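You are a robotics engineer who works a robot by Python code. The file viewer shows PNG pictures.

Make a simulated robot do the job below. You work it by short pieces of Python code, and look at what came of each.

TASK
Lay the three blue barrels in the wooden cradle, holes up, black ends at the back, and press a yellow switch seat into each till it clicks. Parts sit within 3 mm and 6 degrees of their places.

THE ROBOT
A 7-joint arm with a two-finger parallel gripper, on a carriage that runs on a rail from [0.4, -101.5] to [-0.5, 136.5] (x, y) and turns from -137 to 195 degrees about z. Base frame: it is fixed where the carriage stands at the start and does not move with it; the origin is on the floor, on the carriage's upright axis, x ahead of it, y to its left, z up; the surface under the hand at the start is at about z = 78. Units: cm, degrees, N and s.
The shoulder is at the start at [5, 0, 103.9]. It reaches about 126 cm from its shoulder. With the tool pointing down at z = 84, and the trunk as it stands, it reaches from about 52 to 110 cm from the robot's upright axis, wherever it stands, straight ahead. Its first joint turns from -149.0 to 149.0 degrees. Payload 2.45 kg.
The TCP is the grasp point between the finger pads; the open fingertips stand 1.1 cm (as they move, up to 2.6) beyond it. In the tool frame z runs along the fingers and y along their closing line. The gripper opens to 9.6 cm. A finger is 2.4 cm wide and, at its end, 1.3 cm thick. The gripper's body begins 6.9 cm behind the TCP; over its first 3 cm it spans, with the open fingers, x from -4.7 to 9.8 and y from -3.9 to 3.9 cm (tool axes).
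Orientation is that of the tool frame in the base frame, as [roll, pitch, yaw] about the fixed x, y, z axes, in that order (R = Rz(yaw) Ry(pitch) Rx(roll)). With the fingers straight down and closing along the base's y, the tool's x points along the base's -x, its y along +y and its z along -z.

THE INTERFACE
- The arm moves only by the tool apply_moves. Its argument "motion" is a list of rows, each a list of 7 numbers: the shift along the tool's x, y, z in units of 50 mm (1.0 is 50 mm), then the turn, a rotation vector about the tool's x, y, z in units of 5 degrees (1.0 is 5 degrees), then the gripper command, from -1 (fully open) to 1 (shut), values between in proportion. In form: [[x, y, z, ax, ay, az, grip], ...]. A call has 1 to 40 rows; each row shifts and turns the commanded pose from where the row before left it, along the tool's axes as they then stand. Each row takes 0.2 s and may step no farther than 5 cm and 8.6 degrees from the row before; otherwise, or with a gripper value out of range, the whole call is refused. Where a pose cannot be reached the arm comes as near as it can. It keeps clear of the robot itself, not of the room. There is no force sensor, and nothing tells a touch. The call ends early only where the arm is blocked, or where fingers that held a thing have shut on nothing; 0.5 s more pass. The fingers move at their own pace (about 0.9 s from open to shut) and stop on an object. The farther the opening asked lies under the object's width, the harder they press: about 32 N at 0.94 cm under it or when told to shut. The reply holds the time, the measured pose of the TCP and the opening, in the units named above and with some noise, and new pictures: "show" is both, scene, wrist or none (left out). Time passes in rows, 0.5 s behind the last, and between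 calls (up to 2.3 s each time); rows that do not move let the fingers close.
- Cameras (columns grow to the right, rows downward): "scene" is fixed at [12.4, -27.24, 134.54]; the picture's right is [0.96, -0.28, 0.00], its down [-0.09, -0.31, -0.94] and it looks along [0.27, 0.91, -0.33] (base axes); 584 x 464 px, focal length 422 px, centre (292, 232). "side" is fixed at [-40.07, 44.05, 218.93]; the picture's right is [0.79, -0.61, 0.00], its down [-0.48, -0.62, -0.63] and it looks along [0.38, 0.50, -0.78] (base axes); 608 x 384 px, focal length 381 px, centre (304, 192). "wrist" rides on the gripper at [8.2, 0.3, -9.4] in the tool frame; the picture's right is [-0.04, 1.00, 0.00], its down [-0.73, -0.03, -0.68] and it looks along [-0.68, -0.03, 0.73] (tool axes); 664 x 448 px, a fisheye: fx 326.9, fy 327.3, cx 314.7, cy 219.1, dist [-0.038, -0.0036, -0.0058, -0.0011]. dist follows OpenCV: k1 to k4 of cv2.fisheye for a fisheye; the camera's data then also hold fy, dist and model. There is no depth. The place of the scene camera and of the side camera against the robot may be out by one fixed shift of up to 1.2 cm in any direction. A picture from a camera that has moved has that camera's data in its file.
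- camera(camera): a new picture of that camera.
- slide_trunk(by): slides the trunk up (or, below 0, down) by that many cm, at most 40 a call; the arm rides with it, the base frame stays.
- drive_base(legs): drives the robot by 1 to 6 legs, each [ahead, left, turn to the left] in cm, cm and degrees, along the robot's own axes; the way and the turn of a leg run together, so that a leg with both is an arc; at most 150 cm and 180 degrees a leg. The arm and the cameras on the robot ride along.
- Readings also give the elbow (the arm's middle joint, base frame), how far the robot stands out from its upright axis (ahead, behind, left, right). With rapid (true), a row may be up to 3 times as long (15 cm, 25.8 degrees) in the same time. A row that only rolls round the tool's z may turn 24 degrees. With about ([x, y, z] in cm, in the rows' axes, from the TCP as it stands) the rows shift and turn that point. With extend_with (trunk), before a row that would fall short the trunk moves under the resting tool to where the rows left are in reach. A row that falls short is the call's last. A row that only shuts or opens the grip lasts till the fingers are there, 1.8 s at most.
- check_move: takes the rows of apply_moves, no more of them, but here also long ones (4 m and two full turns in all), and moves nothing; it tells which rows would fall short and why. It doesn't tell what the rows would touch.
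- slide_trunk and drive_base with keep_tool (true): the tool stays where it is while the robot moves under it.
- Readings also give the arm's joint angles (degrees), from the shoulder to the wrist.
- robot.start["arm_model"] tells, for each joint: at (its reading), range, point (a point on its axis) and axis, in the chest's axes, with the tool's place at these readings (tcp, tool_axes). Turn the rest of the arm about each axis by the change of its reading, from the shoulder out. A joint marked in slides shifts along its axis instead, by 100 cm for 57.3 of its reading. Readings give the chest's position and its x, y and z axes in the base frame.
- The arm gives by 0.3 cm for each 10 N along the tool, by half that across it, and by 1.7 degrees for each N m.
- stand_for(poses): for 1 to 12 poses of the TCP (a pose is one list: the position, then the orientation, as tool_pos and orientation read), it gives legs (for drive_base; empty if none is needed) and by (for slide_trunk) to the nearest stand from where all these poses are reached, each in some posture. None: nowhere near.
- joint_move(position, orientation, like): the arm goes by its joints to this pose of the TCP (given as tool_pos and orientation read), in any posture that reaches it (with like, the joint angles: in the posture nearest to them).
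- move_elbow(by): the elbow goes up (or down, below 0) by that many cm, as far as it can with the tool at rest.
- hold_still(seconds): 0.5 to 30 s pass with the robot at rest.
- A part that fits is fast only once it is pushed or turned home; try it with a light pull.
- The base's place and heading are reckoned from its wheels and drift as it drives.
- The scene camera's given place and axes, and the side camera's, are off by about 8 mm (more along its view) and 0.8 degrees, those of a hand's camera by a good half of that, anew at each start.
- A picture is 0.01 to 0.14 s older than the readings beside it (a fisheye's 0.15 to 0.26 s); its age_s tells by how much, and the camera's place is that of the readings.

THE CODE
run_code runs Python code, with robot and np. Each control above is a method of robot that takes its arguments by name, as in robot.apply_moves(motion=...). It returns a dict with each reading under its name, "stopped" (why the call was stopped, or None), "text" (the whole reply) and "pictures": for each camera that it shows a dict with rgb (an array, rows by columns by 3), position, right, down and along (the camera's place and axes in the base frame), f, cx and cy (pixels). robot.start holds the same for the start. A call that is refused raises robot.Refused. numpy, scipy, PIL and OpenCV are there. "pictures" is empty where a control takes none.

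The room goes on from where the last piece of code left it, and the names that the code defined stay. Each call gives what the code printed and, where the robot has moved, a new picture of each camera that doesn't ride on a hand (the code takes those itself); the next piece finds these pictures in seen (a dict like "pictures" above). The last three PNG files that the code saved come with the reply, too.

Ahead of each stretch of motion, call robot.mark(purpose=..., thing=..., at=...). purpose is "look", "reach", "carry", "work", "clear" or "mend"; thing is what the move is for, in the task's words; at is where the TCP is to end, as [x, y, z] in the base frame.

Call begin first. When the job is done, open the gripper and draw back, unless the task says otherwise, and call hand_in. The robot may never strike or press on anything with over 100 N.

Request:
begin()

```text
The code runs in /workdir/runs/start0.
time: 0.0
tool_pos: [61.8, 42.06, 106.79]
orientation: [-180.0, 0.0, -179.9]
finger_gap: 9.61
joint angles: [-36.5, 109.1, 8.2, 8.2, 0.0, -109.1, 36.6]
elbow: [54.26, 36.4, 125.17]
trunk travel left (down, up): [-54.4, 16.6]
robot x, y, heading: [-0.05, -0.1, 0.1]
stands out: [66.9, 21.8, 157.6, 122.5]
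chest position: [-0.03, -0.01, 103.86]
chest axes: [[1.0, 0.0, 0.0], [0.0, 1.0, 0.0], [0.0, 0.0, 1.0]]
at 0 s; pictures: scene, side
```

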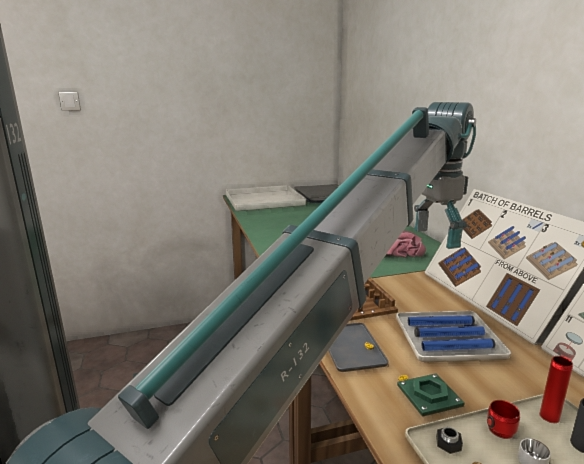

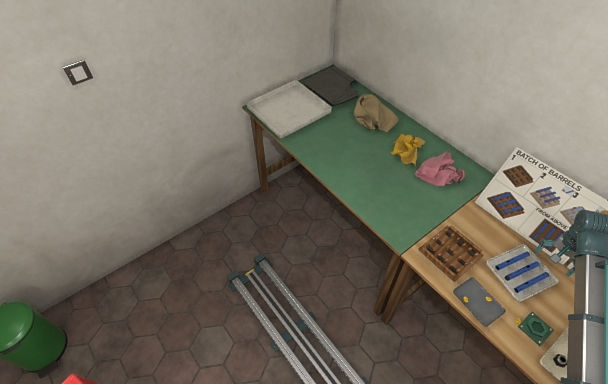

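```python
from PIL import Image
import cv2, json
print(robot.start.keys())
print(robot.start['arm_model'])
P={}
for c in ['scene','side','wrist']:
    r=robot.camera(camera=c)
    P[c]=r['pictures'][c]
    print(c,{k:v for k,v in P[c].items() if k!='rgb'})
def crop(p,box,s,name):
    a=p['rgb'] if isinstance(p,dict) else p
    im=Image.fromarray(a.astype(np.uint8)).crop(box)
    im=im.resize((int(im.width*s),int(im.height*s)),Image.BICUBIC); im.save(name)
crop(P['scene'],(320,170,584,430),4,'a.png')
crop(P['side'],(400,140,608,360),5,'b.png')
crop(P['wrist'],(0,0,664,448),2,'c.png')
```

```text
dict_keys(['stopped', 'text', 'time', 'tool_pos', 'orientation', 'finger_gap', 'joint angles', 'elbow', 'trunk travel left (down, up)', 'robot x, y, heading', 'stands out', 'chest position', 'chest axes', 'pictures', 'arm_model'])
{'at': [-36.55, 109.15, 8.25, 8.25, -0.01, -109.15, 36.55], 'range': [[-147.0, 147.0], [38.0, 138.0], [0.0, 17.0], [0.0, 17.0], [-164.0, 164.0], [-115.0, 115.0], [-172.0, 172.0]], 'point': [[5.0, 0.0, -13.0], [5.0, 0.0, 0.0], [41.73, 27.23, 15.87], [54.17, 36.45, 21.25], [54.17, 36.45, 21.25], [61.76, 42.08, 24.53], [61.76, 42.08, 18.03]], 'axis': [[0.0, 0.0, -1.0], [0.5955, -0.8033, 0.0], [0.7589, 0.5626, 0.328], [0.7589, 0.5626, 0.328], [0.7589, 0.5626, 0.328], [0.5955, -0.8034, 0.0001], [0.0001, -0.0001, -1.0]], 'slides': [False, False, True, True, False, False, False], 'tcp': [61.76, 42.07, 2.87], 'tool_axes': [[-1.0, 0.0001, -0.0001], [0.0001, 1.0, -0.0001], [0.0001, -0.0001, -1.0]]}
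scene {'position': array([ 12.4 , -27.24, 134.54]), 'right': array([ 0.9591, -0.2831,  0.    ]), 'down': array([-0.0929, -0.3146, -0.9447]), 'along': array([ 0.2674,  0.906 , -0.328 ]), 'f': 422.3, 'cx': 292.0, 'cy': 232.0, 'age_s': 0.096}
side {'position': array([-40.07,  44.05, 218.93]), 'right': array([ 0.7905, -0.6125,  0.    ]), 'down': array([-0.4772, -0.6158, -0.6269]), 'along': array([ 0.384 ,  0.4956, -0.7791]), 'f': 381.4, 'cx': 304.0, 'cy': 192.0, 'age_s': 0.063}
wrist {'position': array([ 53.6 ,  42.31, 116.17]), 'right': array([4.020e-02, 9.992e-01, 2.000e-04]), 'down': array([ 0.7345, -0.0297,  0.6779]), 'along': array([ 0.6774, -0.0272, -0.7351]), 'f': 326.9, 'cx': 314.7, 'cy': 219.1, 'fy': 327.3, 'dist': array([-0.038 , -0.0036, -0.0058, -0.0011]), 'model': 'fisheye', 'age_s': 0.248}
at 0 s; pictures: a.png, b.png, c.png
```

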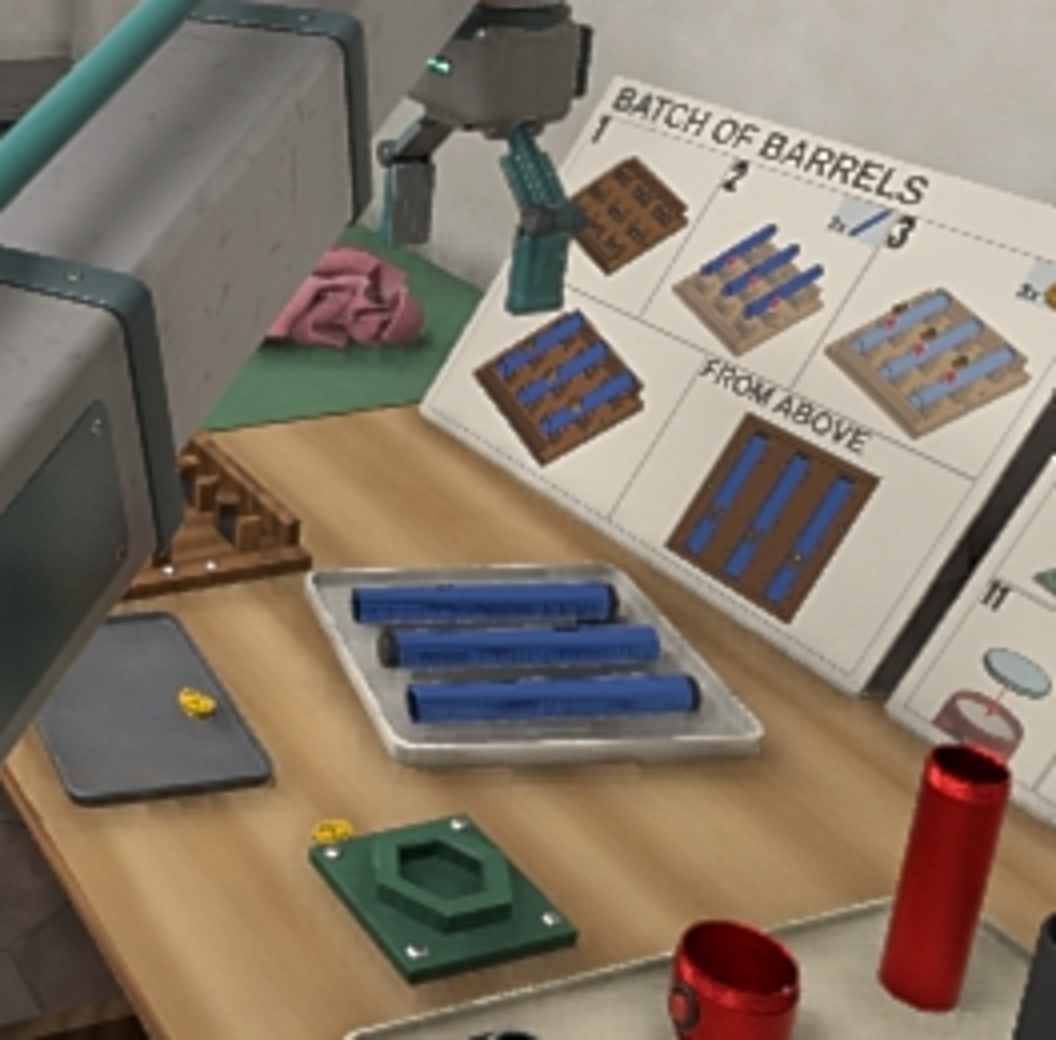

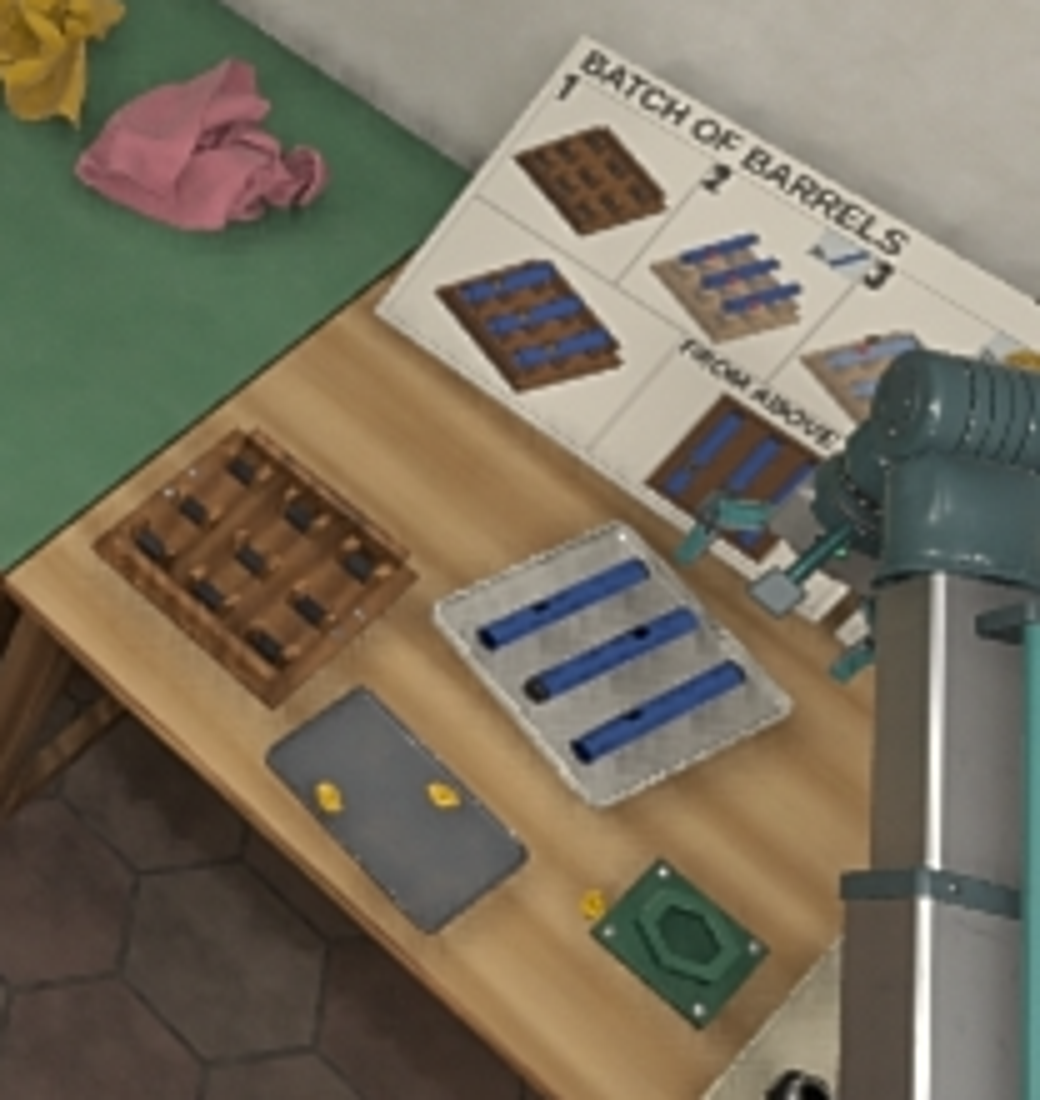

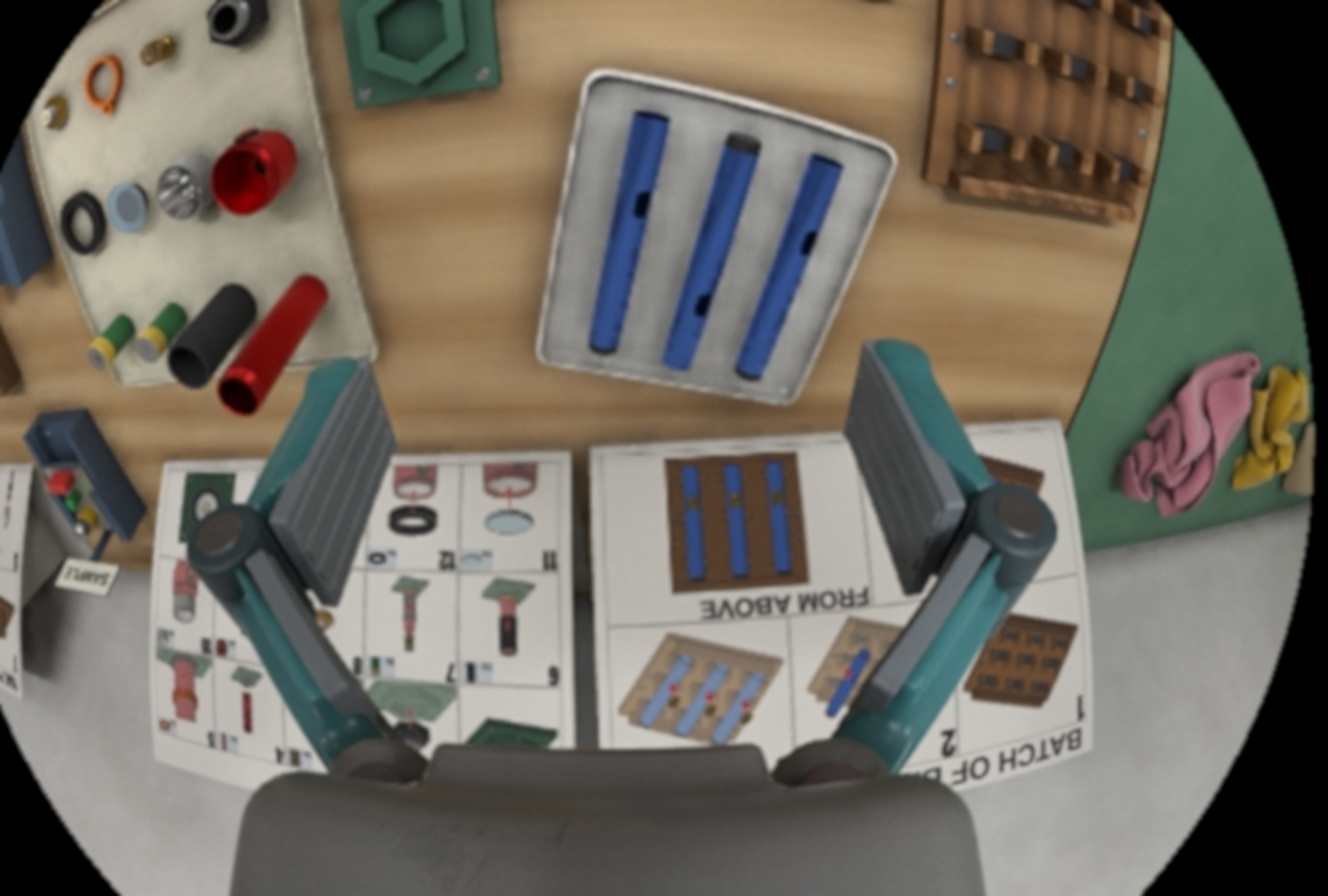

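```python
from scipy.spatial.transform import Rotation as Rot
from scipy.optimize import least_squares
np.set_printoptions(precision=2,suppress=True)
def ray(p,u,v):
    if p.get('model')=='fisheye':
        K=np.array([[p['f'],0,p['cx']],[0,p['fy'],p['cy']],[0,0,1.]])
        xd=(u-p['cx'])/p['f']; yd=(v-p['cy'])/p['fy']; td=np.hypot(xd,yd); k=p['dist']; t=td
        for i in range(20):
            f=t*(1+k[0]*t**2+k[1]*t**4+k[2]*t**6+k[3]*t**8)-td
            df=1+3*k[0]*t**2+5*k[1]*t**4+7*k[2]*t**6+9*k[3]*t**8
            t-=f/df
        s=np.sin(t)/max(td,1e-9); c=np.array([xd*s,yd*s,np.cos(t)])
    else:
        c=np.array([(u-p['cx'])/p['f'],(v-p['cy'])/p['f'],1.])
    d=c[0]*np.array(p['right'])+c[1]*np.array(p['down'])+c[2]*np.array(p['along'])
    return np.array(p['position'],float),d/np.linalg.norm(d)
def onz(p,u,v,z):
    o,d=ray(p,u,v); return o+d*(z-o[2])/d[2]
def proj(p,X):
    X=np.atleast_2d(X)-np.array(p['position'])
    x=X@np.array(p['right']); y=X@np.array(p['down']); z=X@np.array(p['along'])
    if p.get('model')=='fisheye':
        r=np.hypot(x,y); t=np.arctan2(r,z); k=p['dist']
        td=t*(1+k[0]*t**2+k[1]*t**4+k[2]*t**6+k[3]*t**8); s=td/np.maximum(r,1e-9)
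        return np.stack([p['cx']+p['f']*x*s,p['cy']+p['fy']*y*s],1)
    return np.stack([p['cx']+p['f']*x/z,p['cy']+p['f']*y/z],1)
def tri(obs):
    A=np.zeros((3,3));b=np.zeros(3);L=[]
    for p,u,v in obs:
        o,d=ray(p,u,v); M=np.eye(3)-np.outer(d,d); A+=M;b+=M@o;L.append((o,M))
    X=np.linalg.solve(A,b)
    return X,[round(float(np.linalg.norm(M@(X-o))),2) for o,M in L]
def avgpic(c,n=6):
    ps=[robot.camera(camera=c)['pictures'][c] for i in range(n)]
    p=dict(ps[-1]); p['rgb']=np.mean([q['rgb'].astype(float) for q in ps],0)
    for k in ['position','right','down','along']:
        p[k]=np.mean([q[k] for q in ps],0)
    return p
from PIL import ImageDraw
def crop(p,box,s,name,grid=0,pts=None,gam=1.0,lines=None):
    a=p['rgb'] if isinstance(p,dict) else p
    a=255*(np.clip(a,0,255)/255.)**gam
    im=Image.fromarray(a.astype(np.uint8)).crop(box)
    im=im.resize((int(im.width*s),int(im.height*s)),Image.BICUBIC)
    d=ImageDraw.Draw(im)
    T=lambda u,v:((u+.5-box[0])*s,(v+.5-box[1])*s)
    if grid:
        for u in range((box[0]//grid+1)*grid,box[2],grid):
            x,_=T(u,0); d.line([(x,0),(x,8)],fill=(255,255,0)); d.text((x+2,8),str(u),fill=(255,255,0))
        for v in range((box[1]//grid+1)*grid,box[3],grid):
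            _,y=T(0,v); d.line([(0,y),(8,y)],fill=(255,255,0)); d.text((10,y-4),str(v),fill=(255,255,0))
    if pts is not None:
        for u,v in pts:
            x,y=T(u,v); d.ellipse([x-1.5,y-1.5,x+1.5,y+1.5],fill=(255,0,0))
    if lines is not None:
        for l in lines: d.line([T(*q) for q in l],fill=(0,255,0))
    im.save(name)
t0=robot.camera(camera='wrist'); print(t0['text'])
W0=avgpic('wrist'); S0=avgpic('side'); C0=avgpic('scene')
print(robot.camera(camera='wrist')['text'])
crop(W0,(260,20,460,220),5,'a.png',grid=20,gam=.8)
crop(W0,(450,0,610,130),7,'b.png',grid=20,gam=.8)
crop(W0,(300,215,460,385),6,'c.png',grid=20,gam=.8)
```

```text
taken
taken
at 0 s; pictures: a.png, b.png, c.png
```

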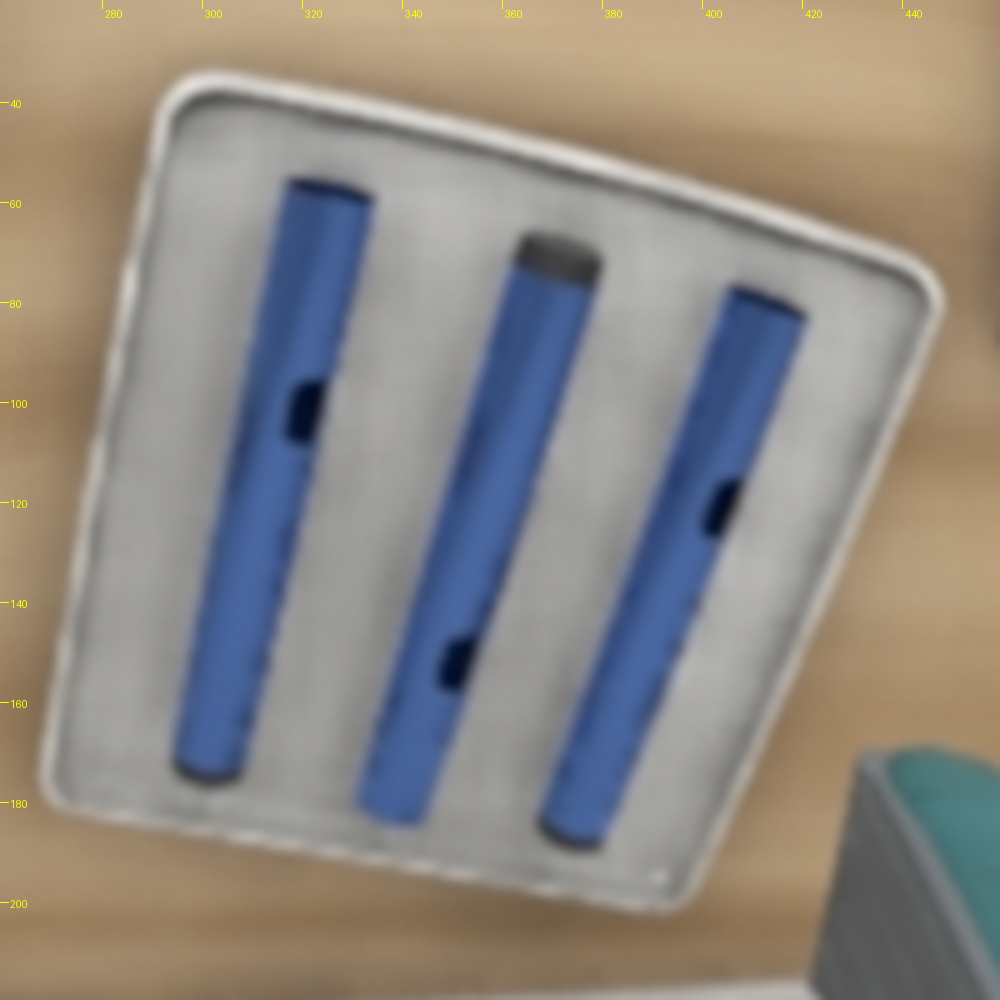

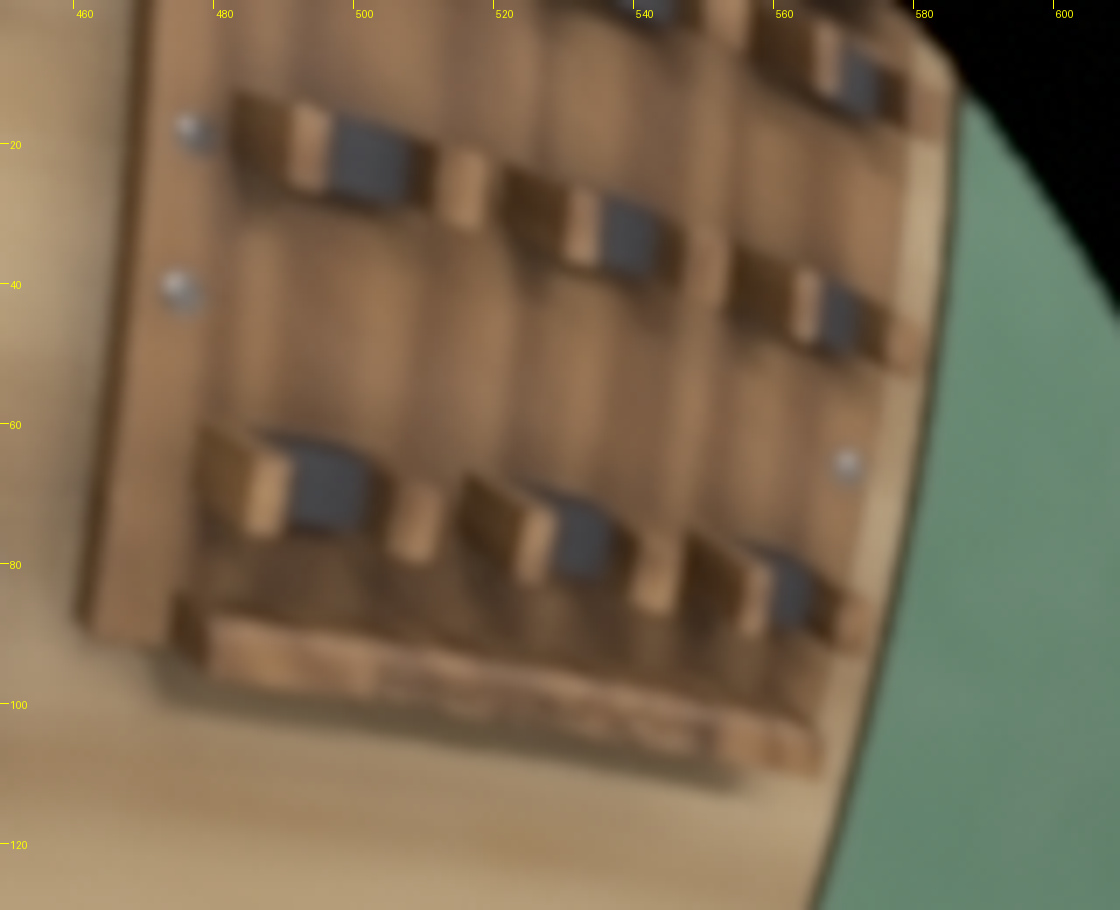

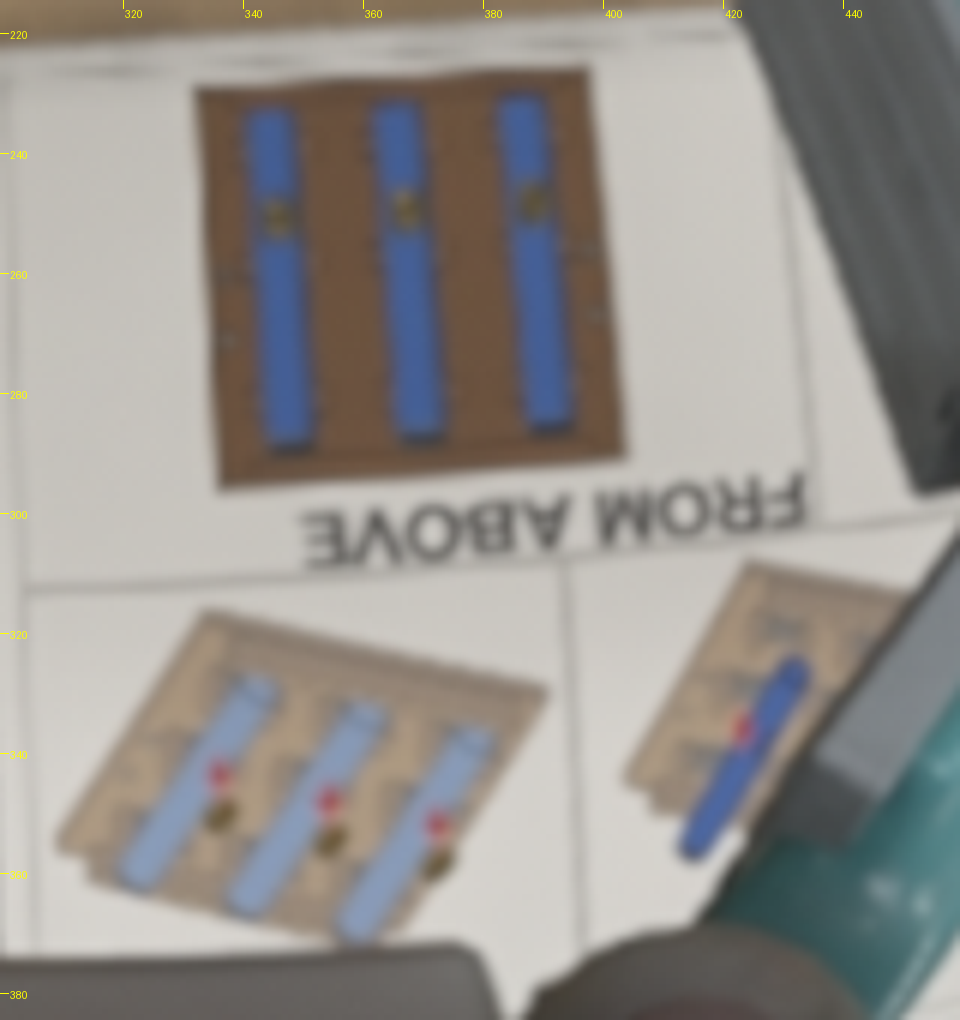

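```python
crop(S0,(475,235,565,310),12,'a.png',grid=10,gam=.8)
crop(S0,(410,215,500,295),12,'b.png',grid=10,gam=.7)
crop(C0,(385,295,520,370),9,'c.png',grid=10,gam=.7)
```

```text
at 0 s; pictures: a.png, b.png, c.png
```

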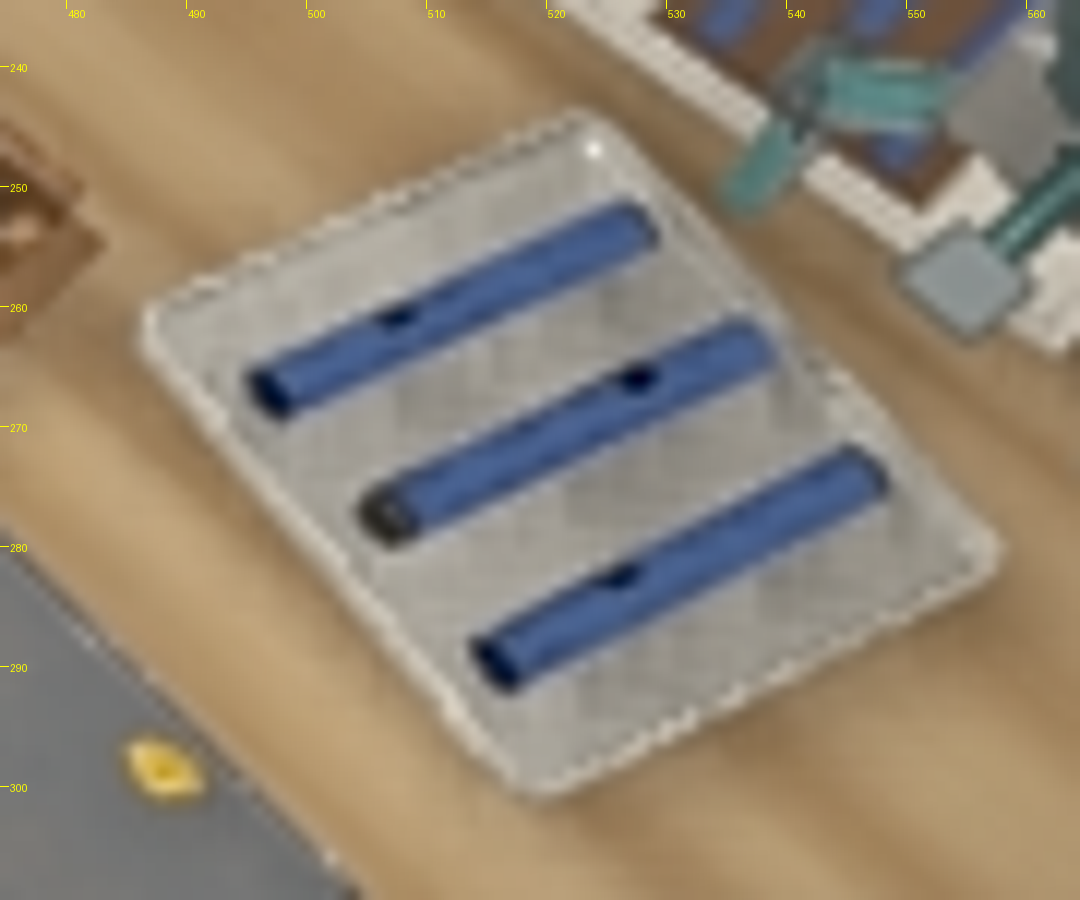

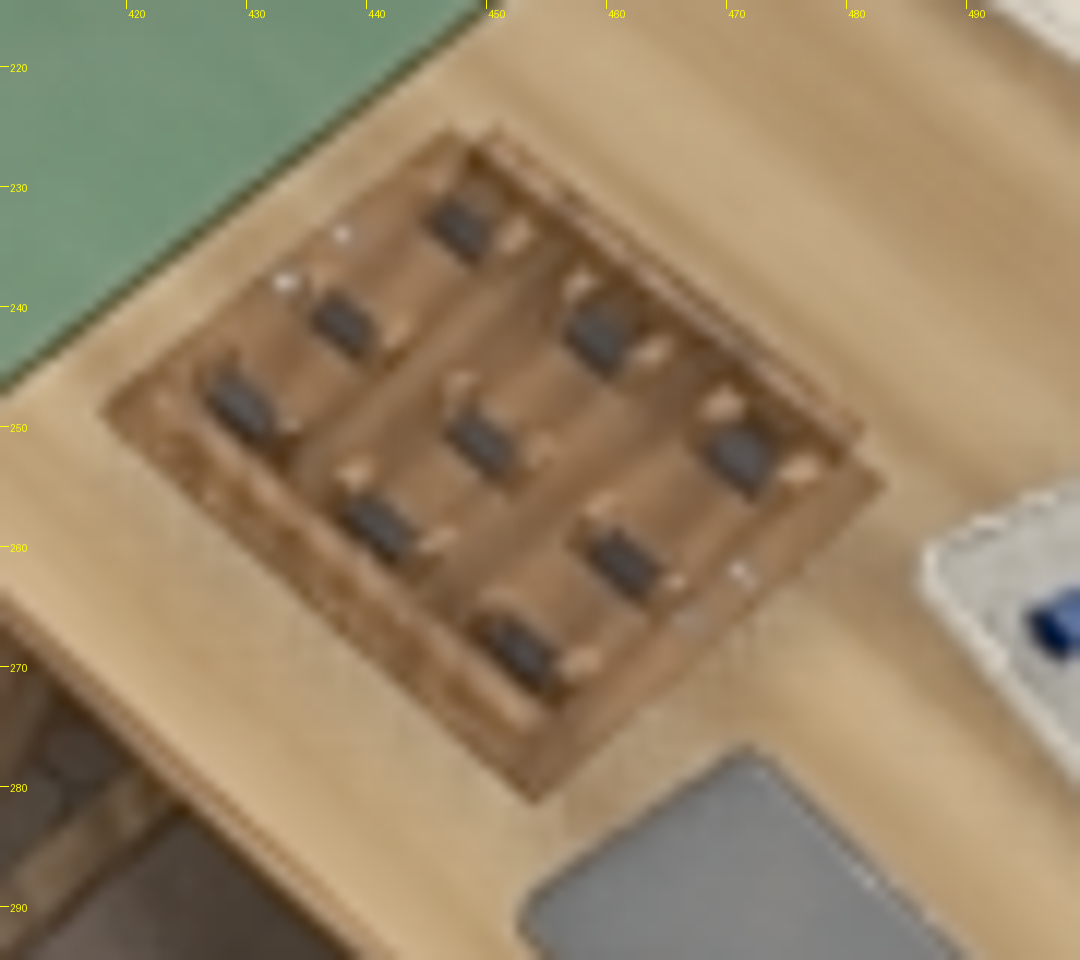

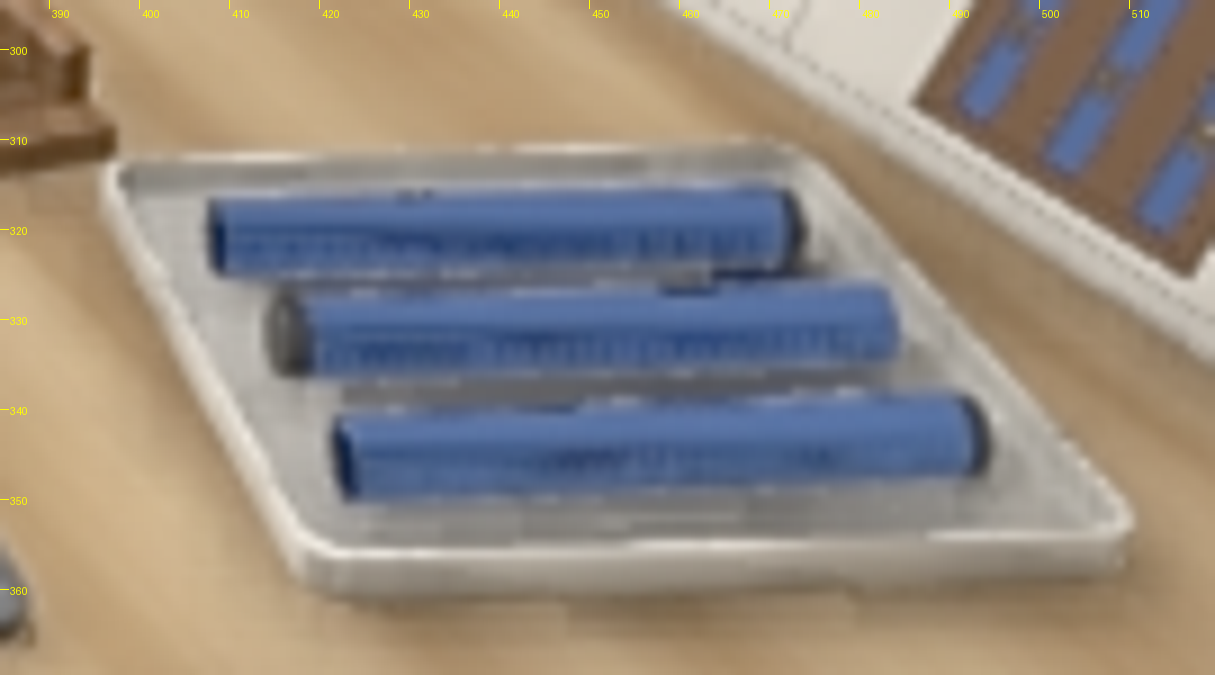

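```python
obs={'Ao':[(325.5,58),(515.5,290),(422.5,345.3)],'Ak':[(301.5,173),(547,273.5),(493.5,343)],
'Bk':[(371.5,68),(506.3,277.5),(415.5,331.5)],'Bo':[(338,181),(537.5,263),(483.5,330)],
'Co':[(413,80),(497,267.3),(408.5,321)],'Ck':[(374,186),(527.7,253.3),(473,320)],
'crBR':[(462.5,90.5),(483.2,254.7),(397,308.5)]}
for k,o in obs.items():
    print(k,tri([(p,*uv) for p,uv in zip([W0,S0,C0],o)]),[onz(p,*uv,79.2) for p,uv in zip([W0,S0,C0],o)])
for uv in [(418,248.7),(447,225.3),(483.2,254.7),(454,281),(488,298.5),(465.7,299.5),(518.5,321)]:
    print(uv,onz(S0,*uv,79))
crop(S0,(450,275,560,350),10,'a.png',grid=10,gam=.8)
crop(C0,(325,270,445,395),8,'c.png',grid=10,gam=.7)
crop(C0,(425,185,584,345),7,'b.png',grid=10,gam=.9)
```

```text
Ao (array([63.68, 43.31, 78.93]), [0.62, 0.54, 0.41]) [array([62.99, 43.16, 79.2 ]), array([63.93, 43.71, 79.2 ]), array([63.69, 42.63, 79.2 ])]
Ak (array([80.17, 39.65, 78.57]), [0.64, 0.55, 0.24]) [array([79.01, 39.48, 79.2 ]), array([80.17, 40.04, 79.2 ]), array([79.68, 38.85, 79.2 ])]
Bk (array([65.1 , 48.6 , 79.13]), [0.8, 0.68, 0.47]) [array([64.25, 48.45, 79.2 ]), array([65.73, 49.01, 79.2 ]), array([65.27, 48.05, 79.2 ])]
Bo (array([81.63, 44.72, 78.6 ]), [0.53, 0.38, 0.26]) [array([80.57, 44.49, 79.2 ]), array([81.46, 44.98, 79.2 ]), array([81.24, 44.02, 79.2 ])]
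Co (array([66.44, 53.75, 78.75]), [0.68, 0.52, 0.39]) [array([65.58, 53.58, 79.2 ]), array([66.69, 53.97, 79.2 ]), array([66.2 , 52.72, 79.2 ])]
Ck (array([82.92, 49.94, 78.17]), [0.44, 0.27, 0.19]) [array([81.59, 49.66, 79.2 ]), array([82.36, 49.99, 79.2 ]), array([81.9 , 48.58, 79.2 ])]
crBR (array([67.37, 60.87, 78.28]), [0.57, 0.42, 0.33]) [array([66.46, 60.41, 79.2 ]), array([67.16, 60.93, 79.2 ]), array([66.62, 59.09, 79.2 ])]
(418, 248.7) [48.05 79.5  79.  ]
(447, 225.3) [67.12 79.66 79.  ]
(483.2, 254.7) [67.31 60.96 79.  ]
(454, 281) [48.17 60.84 79.  ]
(488, 298.5) [52.63 48.18 79.  ]
(465.7, 299.5) [45.52 53.18 79.  ]
(518.5, 321) [54.12 35.98 79.  ]
at 0 s; pictures: a.png, c.png, b.png
```

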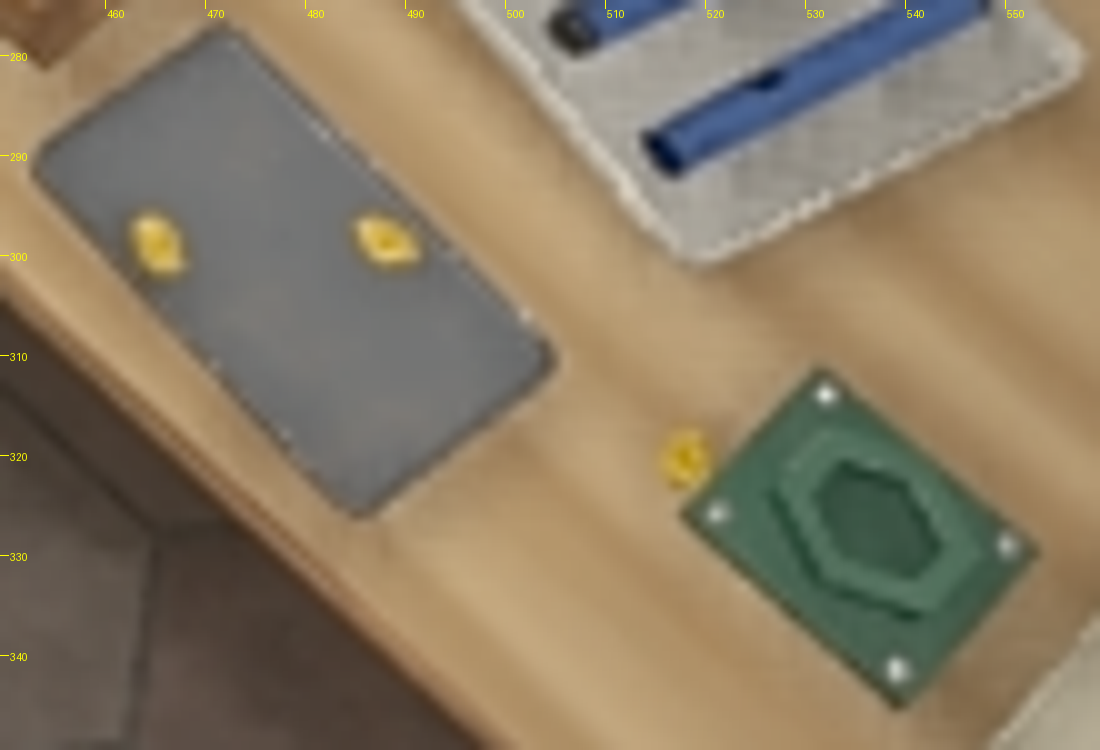

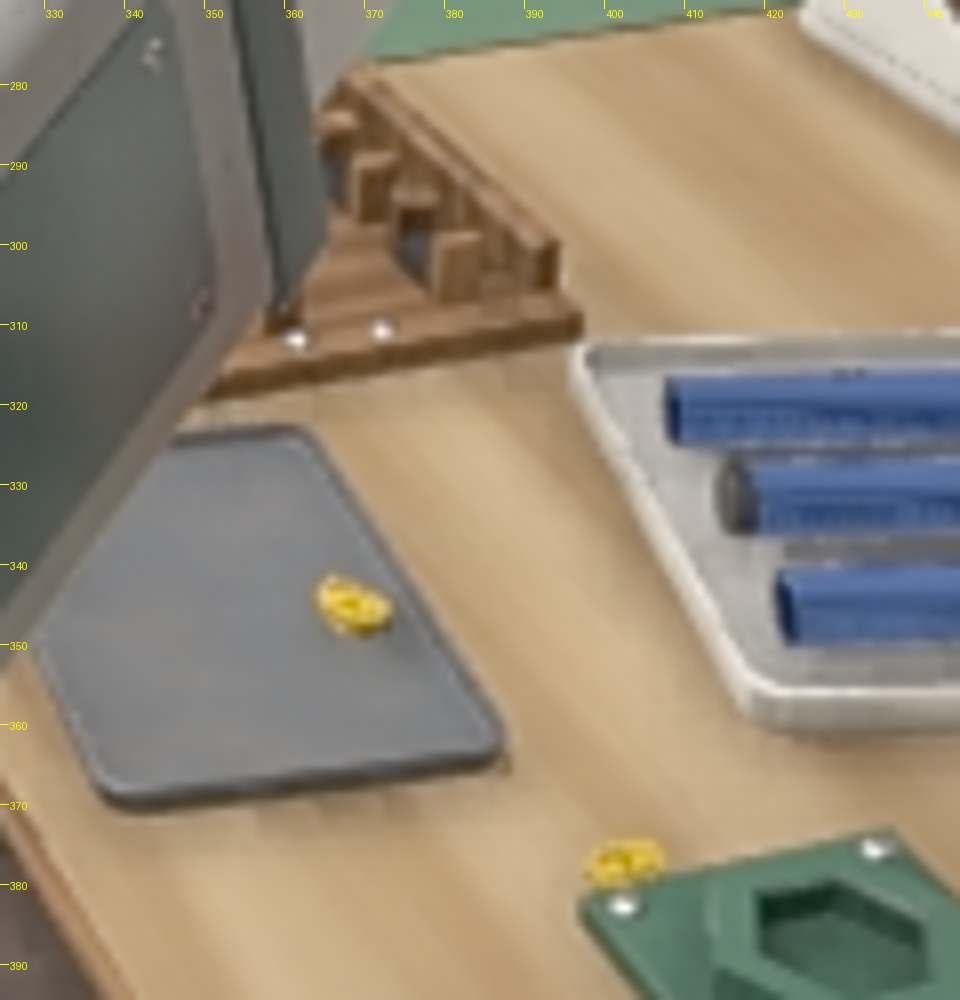

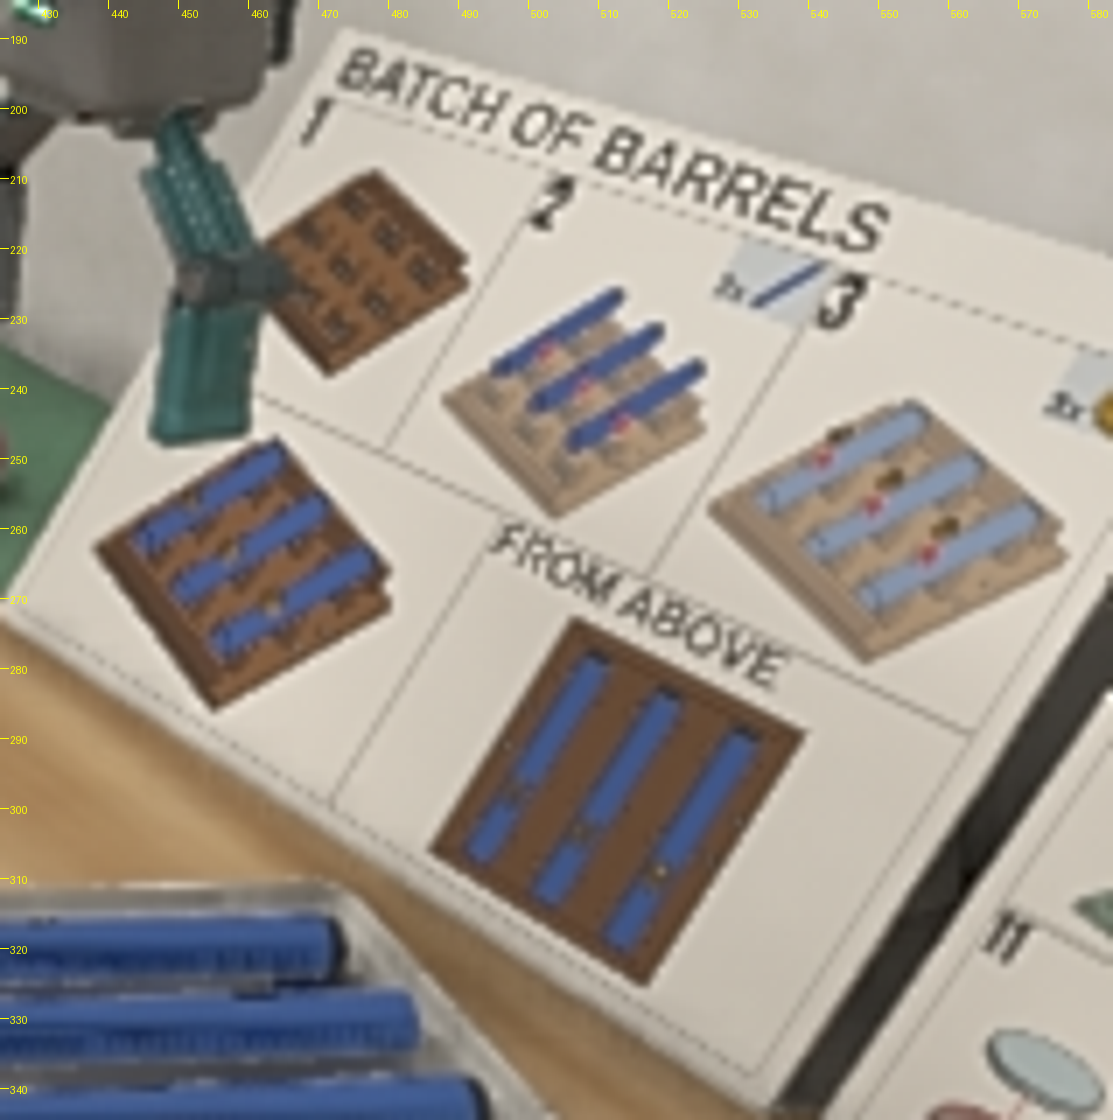

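```python
def Rof(o): return Rot.from_euler('xyz',o,degrees=True).as_matrix()
st=robot.start
R0=Rof(st['orientation']); p0=np.array(st['tool_pos'])
print(t0.keys())
for i in range(4):
    w=robot.camera(camera='wrist')['pictures']['wrist']; print(w['position'],np.round(w['right'],4).tolist(),np.round(w['along'],4).tolist())
print(R0.T@(W0['position']-p0),[np.round(R0.T@W0[k],4).tolist() for k in ['right','down','along']])
pts=[p0+R0@np.array([x,y,z]) for x in (-1.2,1.2) for y in (-4.8,4.8) for z in (1.1,0,-1,-2,-3)]
uv=proj(W0,np.array(pts))
crop(W0,(80,160,220,320),6,'a.png',grid=10,pts=uv,gam=.8)
crop(W0,(405,155,545,315),6,'b.png',grid=10,pts=uv,gam=.8)
def ortho(p,x0,x1,y0,y1,z,s,name,gam=.8,pts=None):
    # picture: up=+x, left=+y
    xs=np.arange(x1,x0,-1/s); ys=np.arange(y1,y0,-1/s)
    X,Y=np.meshgrid(xs,ys,indexing='ij')
    uv=proj(p,np.stack([X.ravel(),Y.ravel(),np.full(X.size,z)],1)).astype(np.float32)
    a=cv2.remap(p['rgb'].astype(np.float32),uv[:,0].reshape(X.shape),uv[:,1].reshape(X.shape),cv2.INTER_CUBIC)
    im=Image.fromarray((255*(np.clip(a,0,255)/255)**gam).astype(np.uint8)); d=ImageDraw.Draw(im)
    for x in range(int(np.ceil(x0)),int(x1)+1):
        d.line([(0,(x1-x)*s),(8,(x1-x)*s)],fill=(255,255,0)); d.text((10,(x1-x)*s-5),str(x),fill=(255,255,0))
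    for y in range(int(np.ceil(y0)),int(y1)+1):
        d.line([((y1-y)*s,0),((y1-y)*s,8)],fill=(255,255,0)); d.text(((y1-y)*s-5,10),str(y),fill=(255,255,0))
    if pts is not None:
        for q in pts:
            u,v=(y1-q[1])*s,(x1-q[0])*s; d.ellipse([u-1.5,v-1.5,u+1.5,v+1.5],fill=(255,0,0))
    if name: im.save(name)
    return a
ortho(W0,50,70,58,82,80,45,'c.png');
```

```text
dict_keys(['stopped', 'text', 'taken', 'pictures'])
[ 53.6   42.31 116.17] [0.0402, 0.9992, 0.0002] [0.6774, -0.0272, -0.7351]
[ 53.6   42.31 116.17] [0.0402, 0.9992, 0.0002] [0.6774, -0.0272, -0.7351]
[ 53.6   42.31 116.17] [0.0402, 0.9992, 0.0002] [0.6774, -0.0272, -0.7351]
[ 53.6   42.31 116.17] [0.0402, 0.9992, 0.0002] [0.6774, -0.0272, -0.7351]
[ 8.2   0.26 -9.38] [[-0.0419, 0.9991, -0.0002], [-0.7344, -0.031, -0.6779], [-0.6774, -0.0284, 0.7351]]
at 0 s; pictures: a.png, b.png, c.png
```

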